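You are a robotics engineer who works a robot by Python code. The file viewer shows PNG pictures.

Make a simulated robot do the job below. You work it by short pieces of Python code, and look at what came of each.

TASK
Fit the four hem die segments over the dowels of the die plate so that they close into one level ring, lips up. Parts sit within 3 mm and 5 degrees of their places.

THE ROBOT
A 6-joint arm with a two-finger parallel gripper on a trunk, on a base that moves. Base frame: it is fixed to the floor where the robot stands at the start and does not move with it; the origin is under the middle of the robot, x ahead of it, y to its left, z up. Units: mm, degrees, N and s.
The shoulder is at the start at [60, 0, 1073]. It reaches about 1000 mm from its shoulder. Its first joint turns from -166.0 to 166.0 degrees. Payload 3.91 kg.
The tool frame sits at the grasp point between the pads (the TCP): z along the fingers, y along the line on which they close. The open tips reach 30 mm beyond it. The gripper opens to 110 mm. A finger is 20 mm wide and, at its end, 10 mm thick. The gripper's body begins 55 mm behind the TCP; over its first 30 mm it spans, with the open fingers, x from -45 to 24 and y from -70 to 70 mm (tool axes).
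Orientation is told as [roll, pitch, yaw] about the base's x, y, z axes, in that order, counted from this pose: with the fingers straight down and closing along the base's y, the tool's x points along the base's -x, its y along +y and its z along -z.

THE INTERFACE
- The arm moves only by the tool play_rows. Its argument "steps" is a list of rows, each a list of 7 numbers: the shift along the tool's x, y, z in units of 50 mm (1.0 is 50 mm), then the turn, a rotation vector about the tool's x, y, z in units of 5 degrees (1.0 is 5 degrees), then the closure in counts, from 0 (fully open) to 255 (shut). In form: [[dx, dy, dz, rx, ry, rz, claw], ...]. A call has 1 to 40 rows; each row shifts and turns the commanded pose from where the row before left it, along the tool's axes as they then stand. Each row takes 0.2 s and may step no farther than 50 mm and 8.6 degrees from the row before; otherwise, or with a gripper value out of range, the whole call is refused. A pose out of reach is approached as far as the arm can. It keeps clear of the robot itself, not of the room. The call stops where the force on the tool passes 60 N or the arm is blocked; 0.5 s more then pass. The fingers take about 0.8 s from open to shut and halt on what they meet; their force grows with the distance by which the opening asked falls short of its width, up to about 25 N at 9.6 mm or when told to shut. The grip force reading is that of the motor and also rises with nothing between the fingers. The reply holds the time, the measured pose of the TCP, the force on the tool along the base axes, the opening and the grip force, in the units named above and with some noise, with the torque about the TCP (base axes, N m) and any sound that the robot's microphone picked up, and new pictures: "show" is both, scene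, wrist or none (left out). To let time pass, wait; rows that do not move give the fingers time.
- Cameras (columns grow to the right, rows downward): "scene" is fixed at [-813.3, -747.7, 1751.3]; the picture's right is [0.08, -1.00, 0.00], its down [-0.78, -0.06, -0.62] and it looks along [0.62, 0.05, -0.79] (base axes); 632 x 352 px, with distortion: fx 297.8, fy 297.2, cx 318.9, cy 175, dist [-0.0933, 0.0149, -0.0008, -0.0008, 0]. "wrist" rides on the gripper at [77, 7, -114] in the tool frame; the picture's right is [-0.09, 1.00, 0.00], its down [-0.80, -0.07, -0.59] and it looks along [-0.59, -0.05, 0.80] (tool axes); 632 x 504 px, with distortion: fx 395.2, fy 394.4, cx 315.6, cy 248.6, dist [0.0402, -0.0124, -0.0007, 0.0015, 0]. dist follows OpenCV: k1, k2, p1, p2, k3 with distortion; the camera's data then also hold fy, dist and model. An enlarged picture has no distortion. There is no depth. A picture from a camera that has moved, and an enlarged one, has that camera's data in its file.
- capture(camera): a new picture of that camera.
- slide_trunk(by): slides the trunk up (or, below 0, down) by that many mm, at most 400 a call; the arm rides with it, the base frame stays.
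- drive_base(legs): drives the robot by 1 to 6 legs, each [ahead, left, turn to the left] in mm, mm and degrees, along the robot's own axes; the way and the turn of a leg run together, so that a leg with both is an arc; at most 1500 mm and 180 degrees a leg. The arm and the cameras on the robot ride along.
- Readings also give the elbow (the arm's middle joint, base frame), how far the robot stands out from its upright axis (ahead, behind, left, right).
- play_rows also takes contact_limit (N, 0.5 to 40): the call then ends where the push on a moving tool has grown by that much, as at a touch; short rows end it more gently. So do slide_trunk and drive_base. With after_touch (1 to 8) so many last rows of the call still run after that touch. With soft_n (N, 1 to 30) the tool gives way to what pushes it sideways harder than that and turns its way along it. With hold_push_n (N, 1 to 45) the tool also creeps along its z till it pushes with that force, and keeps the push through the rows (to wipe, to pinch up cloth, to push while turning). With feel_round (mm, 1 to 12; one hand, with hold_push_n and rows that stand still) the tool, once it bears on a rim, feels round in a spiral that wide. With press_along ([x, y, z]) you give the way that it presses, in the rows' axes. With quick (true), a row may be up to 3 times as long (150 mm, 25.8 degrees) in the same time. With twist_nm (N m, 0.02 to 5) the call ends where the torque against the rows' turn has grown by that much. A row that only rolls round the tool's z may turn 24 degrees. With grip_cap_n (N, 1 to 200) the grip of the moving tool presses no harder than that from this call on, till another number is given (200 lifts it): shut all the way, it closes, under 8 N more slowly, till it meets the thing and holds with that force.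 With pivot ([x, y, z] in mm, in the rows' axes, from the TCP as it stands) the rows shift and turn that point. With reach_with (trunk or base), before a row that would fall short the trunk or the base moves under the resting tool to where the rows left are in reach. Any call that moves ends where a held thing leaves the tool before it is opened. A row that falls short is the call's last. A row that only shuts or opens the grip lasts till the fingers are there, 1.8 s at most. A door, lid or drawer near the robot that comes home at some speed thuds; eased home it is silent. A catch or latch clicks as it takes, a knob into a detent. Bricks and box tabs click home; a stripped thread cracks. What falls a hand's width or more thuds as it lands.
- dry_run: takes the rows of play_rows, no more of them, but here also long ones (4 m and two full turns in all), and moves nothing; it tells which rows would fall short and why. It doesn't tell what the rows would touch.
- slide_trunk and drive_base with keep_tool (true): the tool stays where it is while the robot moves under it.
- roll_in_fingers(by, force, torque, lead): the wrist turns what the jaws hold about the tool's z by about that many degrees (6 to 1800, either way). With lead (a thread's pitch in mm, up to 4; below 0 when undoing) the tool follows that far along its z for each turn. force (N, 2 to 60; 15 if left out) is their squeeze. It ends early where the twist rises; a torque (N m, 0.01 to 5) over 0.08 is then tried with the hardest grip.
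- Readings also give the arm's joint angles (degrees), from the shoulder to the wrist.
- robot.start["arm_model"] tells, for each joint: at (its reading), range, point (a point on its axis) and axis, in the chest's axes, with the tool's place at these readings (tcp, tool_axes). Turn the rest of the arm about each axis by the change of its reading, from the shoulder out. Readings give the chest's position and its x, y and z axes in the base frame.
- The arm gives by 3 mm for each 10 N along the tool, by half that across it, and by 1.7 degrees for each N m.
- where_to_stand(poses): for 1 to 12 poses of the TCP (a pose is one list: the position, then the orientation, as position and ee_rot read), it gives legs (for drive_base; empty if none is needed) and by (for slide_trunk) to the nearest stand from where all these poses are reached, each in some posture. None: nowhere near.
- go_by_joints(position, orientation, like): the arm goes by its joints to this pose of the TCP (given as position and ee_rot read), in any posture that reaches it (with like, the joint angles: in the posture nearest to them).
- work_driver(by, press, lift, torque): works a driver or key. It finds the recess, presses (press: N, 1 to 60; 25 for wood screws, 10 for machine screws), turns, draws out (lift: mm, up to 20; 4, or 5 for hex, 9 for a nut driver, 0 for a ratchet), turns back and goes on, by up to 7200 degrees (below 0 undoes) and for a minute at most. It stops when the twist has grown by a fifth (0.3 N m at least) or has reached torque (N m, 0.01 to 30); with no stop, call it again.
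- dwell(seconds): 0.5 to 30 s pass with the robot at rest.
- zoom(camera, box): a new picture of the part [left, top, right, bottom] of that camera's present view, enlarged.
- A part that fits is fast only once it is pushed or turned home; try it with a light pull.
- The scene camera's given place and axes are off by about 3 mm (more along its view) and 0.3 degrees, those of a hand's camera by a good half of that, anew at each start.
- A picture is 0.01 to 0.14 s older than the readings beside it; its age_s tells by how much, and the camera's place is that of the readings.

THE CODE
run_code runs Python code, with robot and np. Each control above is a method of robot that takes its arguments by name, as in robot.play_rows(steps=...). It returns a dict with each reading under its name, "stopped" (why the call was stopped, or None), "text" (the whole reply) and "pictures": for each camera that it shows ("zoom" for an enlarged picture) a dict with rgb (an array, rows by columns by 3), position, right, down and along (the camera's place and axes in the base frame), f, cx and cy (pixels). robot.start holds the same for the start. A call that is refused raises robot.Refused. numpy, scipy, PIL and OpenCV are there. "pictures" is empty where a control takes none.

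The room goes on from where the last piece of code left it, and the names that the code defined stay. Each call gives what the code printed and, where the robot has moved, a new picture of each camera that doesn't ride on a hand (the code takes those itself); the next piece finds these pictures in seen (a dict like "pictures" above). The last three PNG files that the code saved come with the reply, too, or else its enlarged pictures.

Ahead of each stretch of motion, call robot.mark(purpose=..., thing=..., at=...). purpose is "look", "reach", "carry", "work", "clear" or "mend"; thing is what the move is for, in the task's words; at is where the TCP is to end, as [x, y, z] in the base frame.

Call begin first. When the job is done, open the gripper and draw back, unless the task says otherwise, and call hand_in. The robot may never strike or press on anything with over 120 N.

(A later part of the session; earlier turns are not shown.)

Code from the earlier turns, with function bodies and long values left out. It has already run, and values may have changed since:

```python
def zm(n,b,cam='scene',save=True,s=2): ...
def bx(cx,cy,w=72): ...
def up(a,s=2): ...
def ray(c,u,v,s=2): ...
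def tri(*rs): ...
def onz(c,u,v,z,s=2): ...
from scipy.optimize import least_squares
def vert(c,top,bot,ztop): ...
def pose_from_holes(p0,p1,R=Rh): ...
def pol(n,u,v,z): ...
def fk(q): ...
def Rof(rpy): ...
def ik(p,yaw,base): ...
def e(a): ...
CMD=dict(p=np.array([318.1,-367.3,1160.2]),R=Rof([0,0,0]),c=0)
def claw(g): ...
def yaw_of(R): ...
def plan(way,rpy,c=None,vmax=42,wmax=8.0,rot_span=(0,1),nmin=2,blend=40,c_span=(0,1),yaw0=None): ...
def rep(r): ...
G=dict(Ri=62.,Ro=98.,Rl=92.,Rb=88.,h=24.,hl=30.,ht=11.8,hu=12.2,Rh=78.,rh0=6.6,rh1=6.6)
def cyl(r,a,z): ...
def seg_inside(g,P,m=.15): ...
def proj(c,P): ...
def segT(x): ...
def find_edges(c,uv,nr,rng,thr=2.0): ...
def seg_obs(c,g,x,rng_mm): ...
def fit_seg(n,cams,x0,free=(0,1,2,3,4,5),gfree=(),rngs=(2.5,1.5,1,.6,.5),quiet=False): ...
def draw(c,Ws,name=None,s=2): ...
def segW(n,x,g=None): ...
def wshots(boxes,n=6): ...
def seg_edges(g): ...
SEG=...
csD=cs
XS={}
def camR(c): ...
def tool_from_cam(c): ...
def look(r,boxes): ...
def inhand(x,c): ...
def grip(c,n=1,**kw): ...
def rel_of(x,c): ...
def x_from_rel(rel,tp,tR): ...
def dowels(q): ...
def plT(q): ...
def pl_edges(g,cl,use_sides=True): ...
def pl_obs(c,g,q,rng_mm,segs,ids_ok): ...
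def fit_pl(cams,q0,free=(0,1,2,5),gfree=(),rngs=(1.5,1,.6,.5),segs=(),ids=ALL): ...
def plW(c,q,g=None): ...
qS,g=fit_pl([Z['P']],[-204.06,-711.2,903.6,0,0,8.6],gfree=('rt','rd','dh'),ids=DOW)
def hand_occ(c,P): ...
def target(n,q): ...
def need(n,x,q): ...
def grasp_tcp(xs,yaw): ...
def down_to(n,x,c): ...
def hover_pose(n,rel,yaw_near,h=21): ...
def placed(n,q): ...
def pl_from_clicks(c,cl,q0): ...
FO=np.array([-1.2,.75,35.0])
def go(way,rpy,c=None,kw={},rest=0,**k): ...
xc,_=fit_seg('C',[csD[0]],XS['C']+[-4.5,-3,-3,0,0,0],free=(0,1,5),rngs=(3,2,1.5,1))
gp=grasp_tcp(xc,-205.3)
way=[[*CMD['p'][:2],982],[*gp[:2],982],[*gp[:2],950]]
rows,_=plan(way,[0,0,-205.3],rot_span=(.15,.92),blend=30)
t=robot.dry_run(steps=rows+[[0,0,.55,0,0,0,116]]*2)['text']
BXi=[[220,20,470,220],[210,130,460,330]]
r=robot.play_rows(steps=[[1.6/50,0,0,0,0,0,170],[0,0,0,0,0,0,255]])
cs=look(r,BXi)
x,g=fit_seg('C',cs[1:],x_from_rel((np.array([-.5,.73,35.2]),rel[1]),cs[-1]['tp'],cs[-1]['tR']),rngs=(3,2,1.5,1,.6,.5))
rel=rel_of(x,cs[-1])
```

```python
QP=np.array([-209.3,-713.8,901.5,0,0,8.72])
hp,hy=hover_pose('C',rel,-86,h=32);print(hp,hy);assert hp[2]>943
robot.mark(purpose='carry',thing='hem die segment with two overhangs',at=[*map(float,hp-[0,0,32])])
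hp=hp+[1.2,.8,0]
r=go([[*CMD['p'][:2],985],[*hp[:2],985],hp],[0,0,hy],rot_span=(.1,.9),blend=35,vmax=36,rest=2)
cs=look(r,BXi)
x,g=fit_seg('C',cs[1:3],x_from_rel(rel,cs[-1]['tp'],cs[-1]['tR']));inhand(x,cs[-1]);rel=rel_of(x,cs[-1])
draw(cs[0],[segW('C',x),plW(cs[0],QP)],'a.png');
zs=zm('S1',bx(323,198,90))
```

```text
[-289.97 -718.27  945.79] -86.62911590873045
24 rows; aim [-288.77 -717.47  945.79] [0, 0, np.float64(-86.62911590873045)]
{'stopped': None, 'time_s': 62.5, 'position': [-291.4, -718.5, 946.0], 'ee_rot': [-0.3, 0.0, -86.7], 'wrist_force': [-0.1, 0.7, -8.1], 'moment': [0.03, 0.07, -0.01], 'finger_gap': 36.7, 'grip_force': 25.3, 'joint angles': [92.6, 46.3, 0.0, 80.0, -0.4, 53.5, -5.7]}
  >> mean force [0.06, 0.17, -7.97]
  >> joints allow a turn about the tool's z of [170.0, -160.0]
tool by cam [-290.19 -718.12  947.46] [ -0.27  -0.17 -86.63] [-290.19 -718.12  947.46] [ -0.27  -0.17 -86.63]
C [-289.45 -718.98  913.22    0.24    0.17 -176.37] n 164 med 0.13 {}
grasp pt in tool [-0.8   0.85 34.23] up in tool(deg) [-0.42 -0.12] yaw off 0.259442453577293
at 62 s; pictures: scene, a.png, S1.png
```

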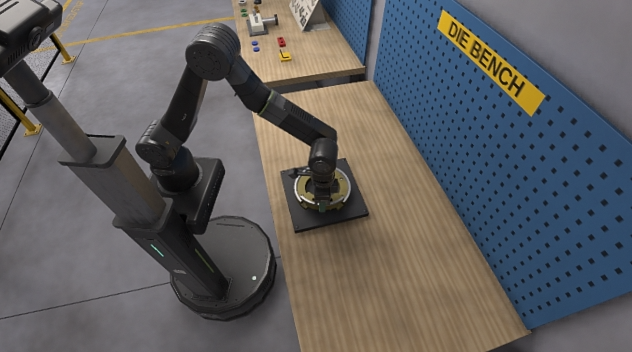

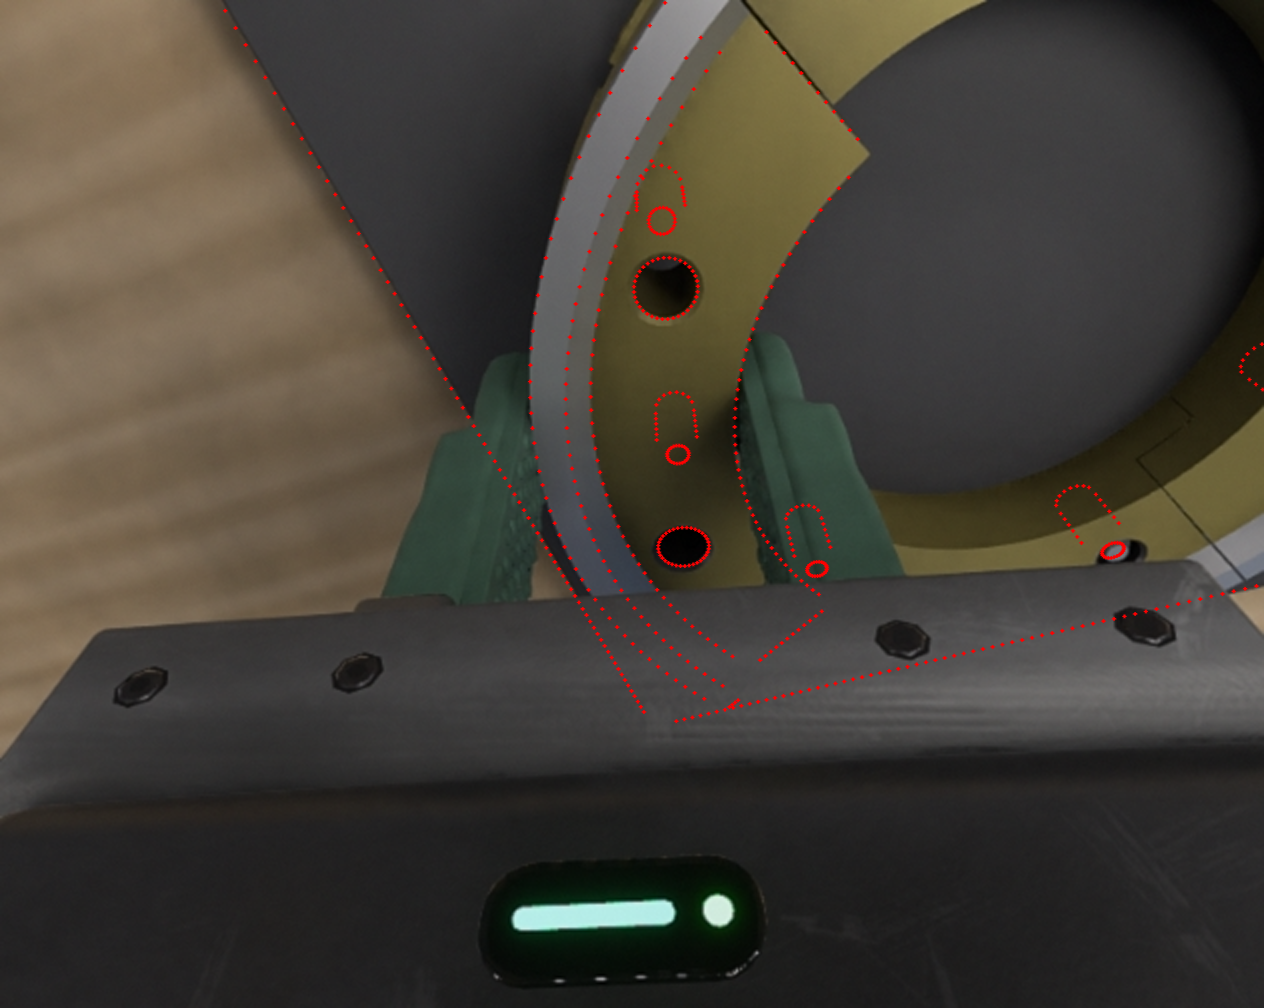

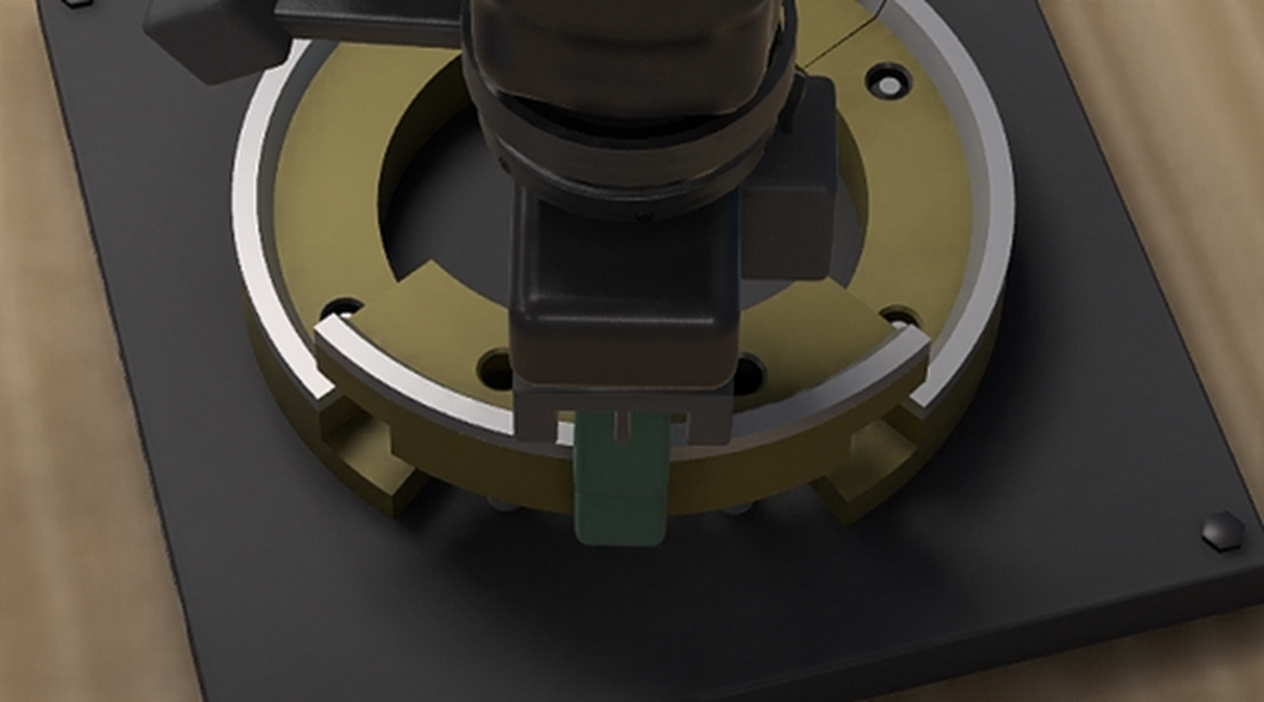

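```python
cw=look(r,[[482,185,632,305],[360,0,510,120],[420,190,560,302],[512,20,632,116]])
def occ_by(c,W,n,xs,m=-1.2):
    gs={**G,**SEG[n]};Rs,ts=segT(xs);Pl=(W-ts)@Rs;d=(c['position']-ts)@Rs-Pl;d/=np.linalg.norm(d,axis=1)[:,None]
    return seg_inside(gs,Pl[:,None]+d[:,None]*np.arange(0,120,1.)[None,:,None],m=m).any(1)
def fit_ring(cams,q0,names,held=None,free=(0,1,2,5),rngs=(2,1.5,1,.6,.5)):
    q=np.array(q0,float);free=list(free)
    for rg in rngs:
        O=[]
        for c in cams:
            for n in names:
                k,o,nr=seg_obs(c,{**G,**SEG[n]},placed(n,q),rg)
                if len(k) and held:
                    m=~occ_by(c,segW(n,placed(n,q))[k],*held);k,o,nr=k[m],o[m],nr[m]
                if len(k): O.append((c,n,k,o,nr))
        def f(v):
            qq=q.copy();qq[free]=v
            return np.concatenate([((proj(c,segW(n,placed(n,qq))[k])-o)*nr).sum(1) for c,n,k,o,nr in O])
        s=least_squares(f,q[free],loss='soft_l1',f_scale=1.);q[free]=s.x
    print('ring',q,len(s.fun),np.median(np.abs(s.fun)).round(2));return q
qW=fit_ring(cw[1:],QP,'DAB',('C',x));d,da=need('C',x,qW)
qW2=fit_ring(cw[1:],QP,'DAB',('C',x),free=(0,1,2));d1,da1=need('C',x,qW2)
zs=zm('S1',bx(322,201,62),save=False)
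c2=dict(zs);c2.update(tp=cs[0]['tp']-qW[:3]+qS[:3],tR=cs[0]['tR'],gap=37.5)
x0=np.array([*(x[:3]-qW[:3]+qS[:3]),*x[3:]])
xs,_=fit_seg('C',[c2],x0,free=(0,1,5),rngs=(1.5,1,.8,.6));d2,da2=need('C',xs,qS)
draw(zs,[segW('C',xs)],'a.png');draw(cw[1],[segW(n,placed(n,qW)) for n in 'DAB'],'b.png');draw(cw[2],[segW(n,placed(n,qW)) for n in 'DAB']+[segW('C',x)],'c.png');
```

```text
tool by cam [-290.19 -718.12  947.46] [ -0.27  -0.17 -86.63] [-290.19 -718.12  947.46] [ -0.27  -0.17 -86.63]
ring [-208.59 -713.9   902.33    0.      0.      8.66] 100 0.17
need [  1.02  -0.03 -32.8 ] 0.03 tilt [-0.24 -0.17]
ring [-208.64 -713.93  902.34    0.      0.      8.72] 100 0.18
need [  0.98  -0.14 -32.78] 0.09 tilt [-0.24 -0.17]
C [-285.39 -715.99  914.25    0.24    0.17 -176.51] n 88 med 0.22 {}
need [  1.56  -0.19 -32.8 ] 0.18 tilt [-0.24 -0.17]
at 62 s; pictures: a.png, b.png, c.png
```

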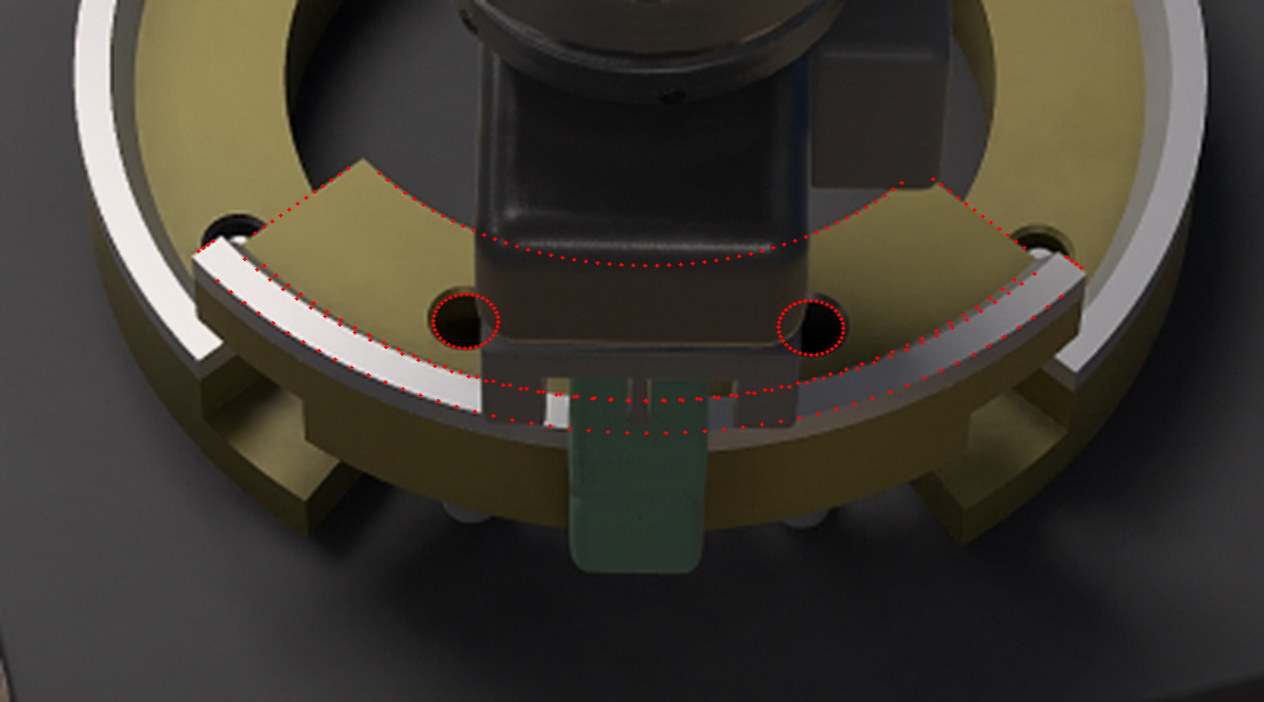

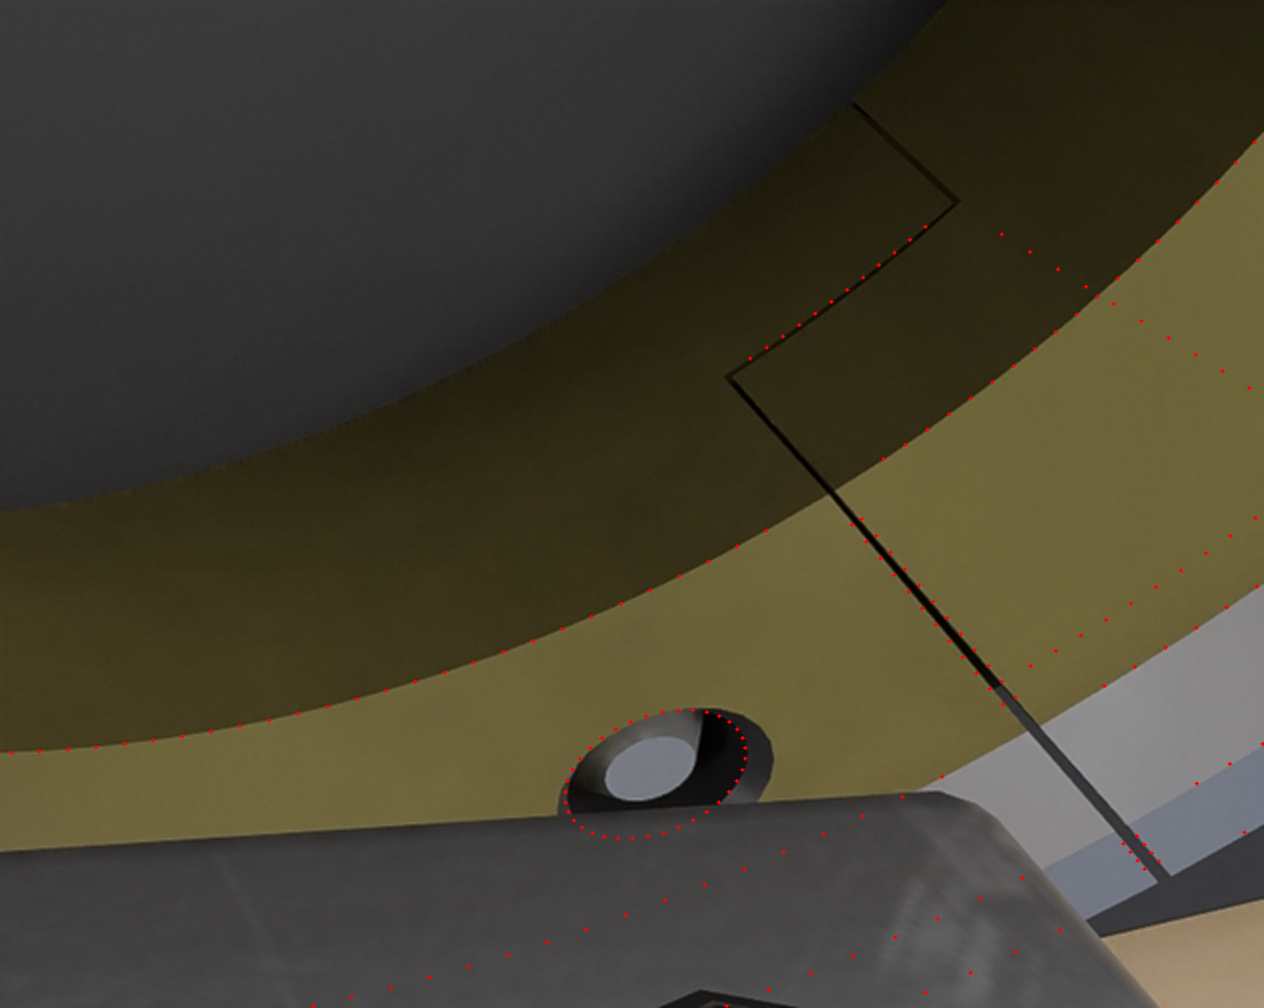

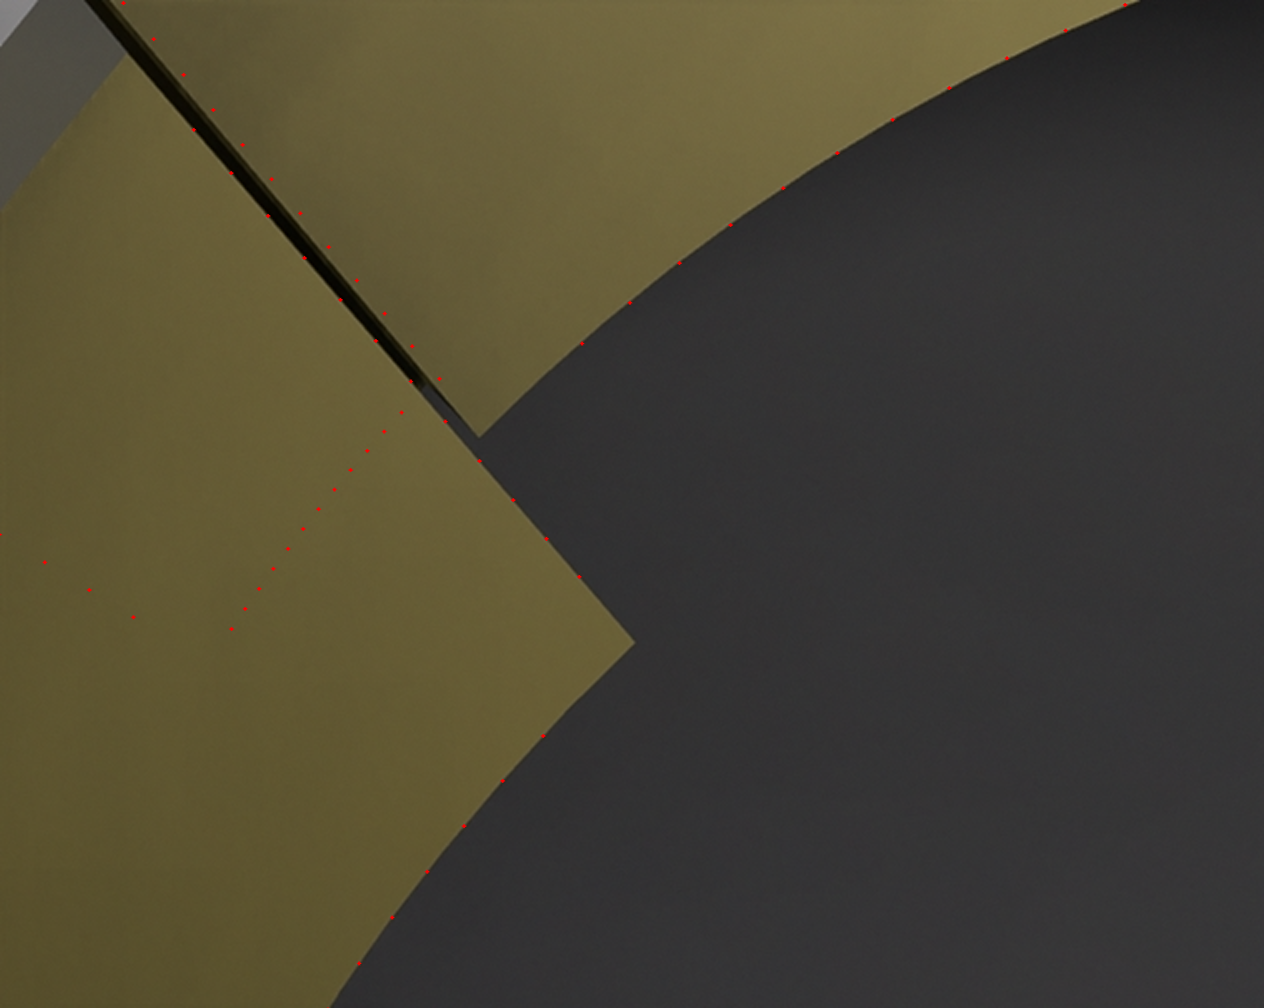

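```python
p=CMD['p']+[.7,-.15,-32.8]
r=go([p+[0,0,27],p+[0,0,-2.6]],[0,0,CMD['yaw']+.08],vmax=4,blend=2,rot_span=(0,.2),kw=dict(contact_limit=11))
cs=look(r,BXi)
x,g=fit_seg('C',cs[1:3],x_from_rel(rel,cs[-1]['tp'],cs[-1]['tR']));inhand(x,cs[-1])
draw(cs[0],[segW('C',x)],'a.png');
zs=zm('S1',bx(323,198,90))
```

```text
12 rows; aim [-288.07 -717.62  910.39] [0, 0, np.float64(-86.54911590873046)]
{'stopped': None, 'time_s': 65.1, 'position': [-290.0, -718.3, 913.7], 'ee_rot': [-0.1, -0.1, -86.5], 'wrist_force': [1.9, -0.4, 0.6], 'moment': [0.14, -0.12, 0.01], 'finger_gap': 36.7, 'grip_force': 25.1, 'joint angles': [92.6, 49.6, 0.0, 80.6, -0.1, 49.7, -6.0]}
  >> joints allow a turn about the tool's z of [170.0, -160.0]
tool by cam [-289.69 -717.4   914.16] [  0.01  -0.12 -86.44] [-289.69 -717.4   914.16] [  0.01  -0.12 -86.44]
C [-288.81 -718.26  879.96    0.19   -0.08 -176.19] n 169 med 0.12 {}
grasp pt in tool [-0.85  0.82 34.2 ] up in tool(deg) [-0.3  -0.09] yaw off 0.255588143729085
at 65 s; pictures: scene, a.png, S1.png
```

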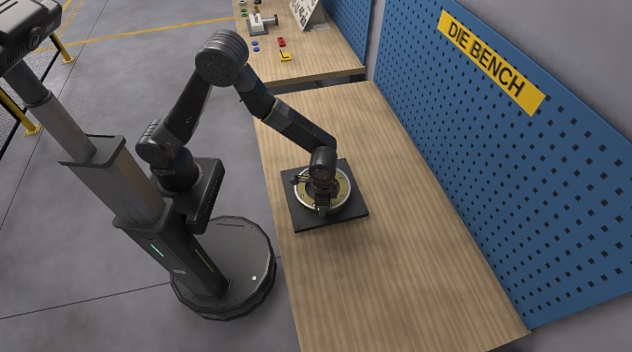

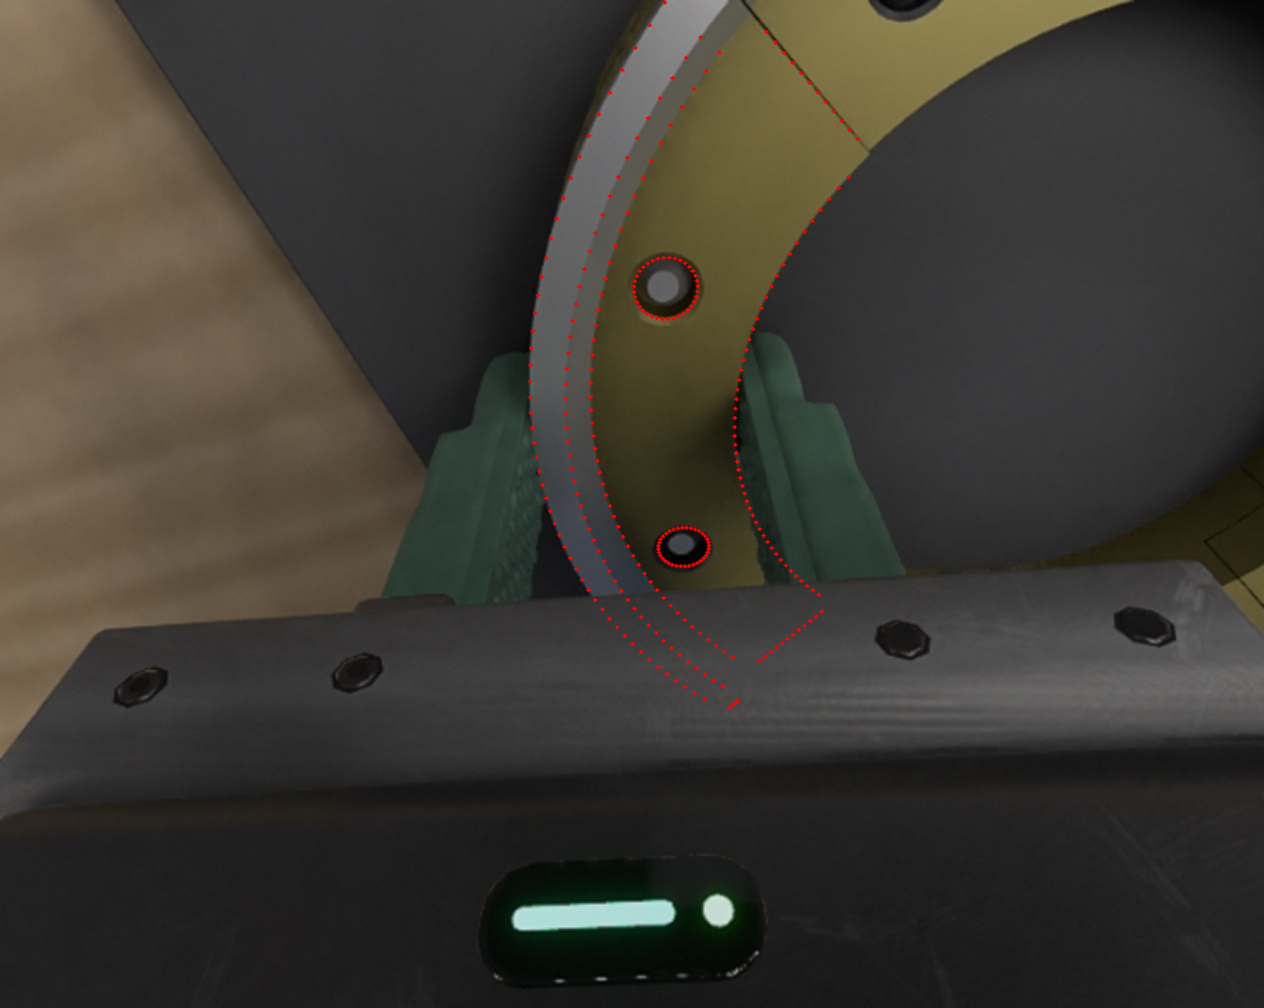

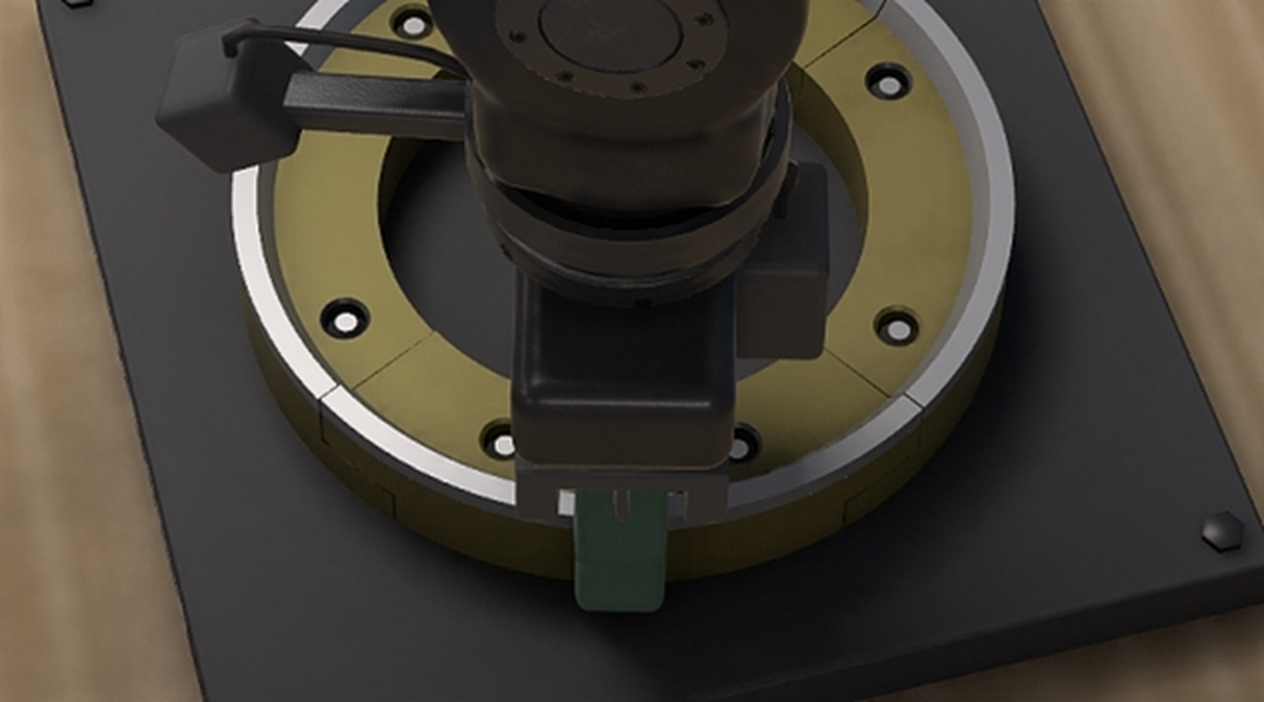

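```python
robot.mark(purpose='clear',thing='hem die segment with two overhangs',at=[-288,-590,1070])
r=grip(claw(60))
r=go([[*CMD['p'][:2],1000],[-288,-590,1070]],[0,0,CMD['yaw']],c=0,c_span=(.35,1),blend=35)
zs=zm('F',bx(323,190,104))
for n in 'DABC':
    xf,_=fit_seg(n,[zs],placed(n,qS),free=(0,1,5),rngs=(1.5,1,.8));need(n,xf,qS)
```

```text
{'stopped': None, 'time_s': 66.3, 'position': [-289.7, -718.3, 914.1], 'ee_rot': [-0.2, 0.0, -86.4], 'wrist_force': [-0.2, -0.4, -0.2], 'moment': [0.01, 0.0, -0.01], 'finger_gap': 59.8, 'grip_force': 0.1, 'joint angles': [92.6, 49.5, 0.0, 80.5, -0.1, 49.8, -6.0]}
  >> mean force [-0.18, 0.13, -1.97]
  >> joints allow a turn about the tool's z of [170.0, -160.0]
9 rows; aim [-288. -590. 1070.] [0, 0, np.float64(-86.54911590873046)]
{'stopped': None, 'time_s': 68.5, 'position': [-289.8, -589.2, 1069.7], 'ee_rot': [-0.1, -0.2, -86.5], 'wrist_force': [0.5, 0.0, -0.4], 'moment': [0.0, 0.02, -0.02], 'finger_gap': 107.9, 'grip_force': 0.0, 'joint angles': [93.6, 22.3, 0.0, 95.8, 0.0, 61.7, -7.1]}
  >> joints allow a turn about the tool's z of [180.0, -160.0]
D [-198.41 -790.3   881.46    0.      0.    274.15] n 265 med 0.1 {}
need [-0.47 -0.59  0.  ] -0.49 tilt [0. 0.]
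A [-124.48 -716.82  881.46    0.      0.    355.6 ] n 256 med 0.11 {}
need [ 0.25 -0.28  0.  ] 0.07 tilt [0. 0.]
B [-197.92 -631.24  881.46    0.      0.     85.54] n 246 med 0.13 {}
need [-0.04 -0.05  0.  ] 0.13 tilt [0. 0.]
C [-283.53 -716.5   881.46    0.      0.    183.89] n 227 med 0.15 {}
need [-0.31  0.32  0.  ] -0.22 tilt [0. 0.]
at 69 s; pictures: scene, F.png
```

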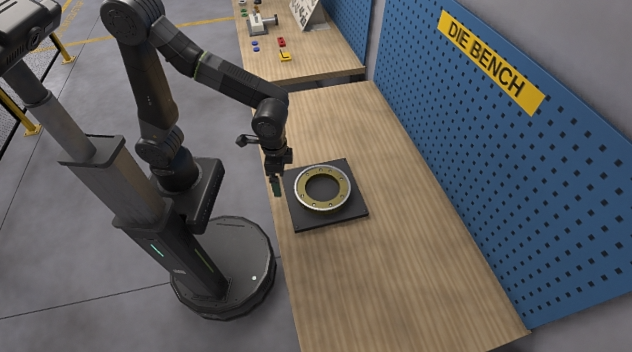

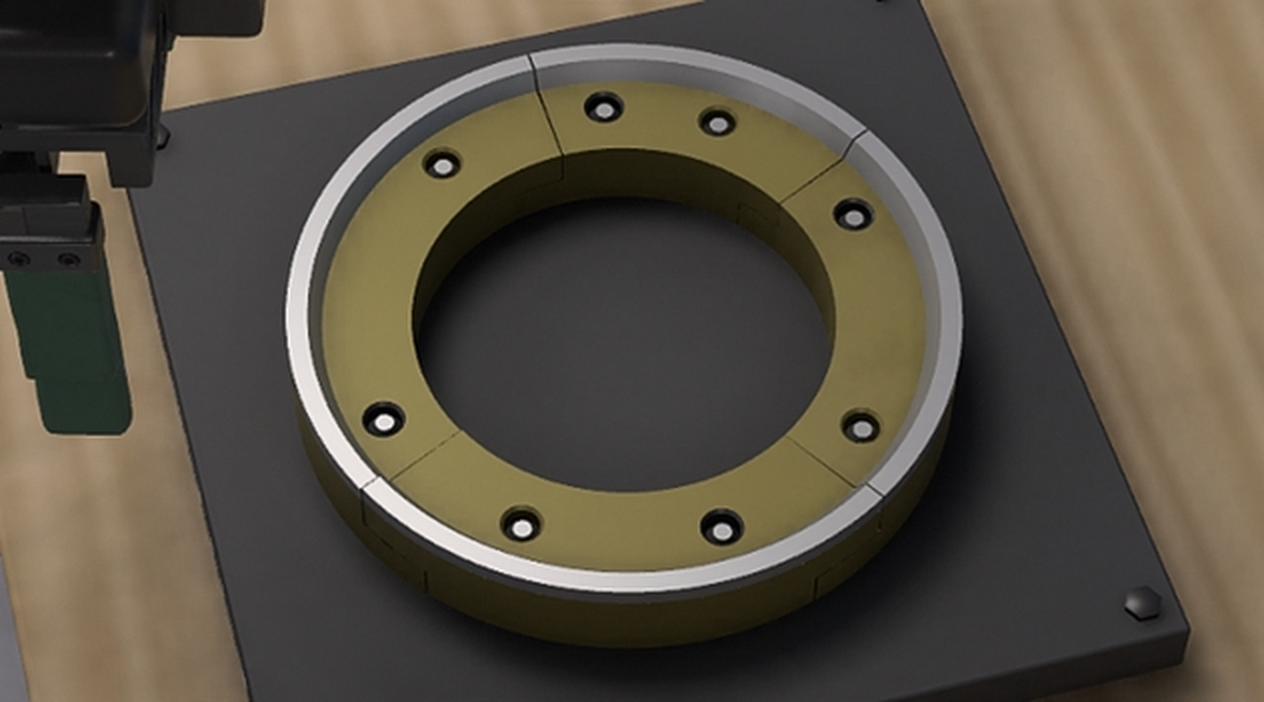

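Request:
hand_in()

```text
Handed in.
```

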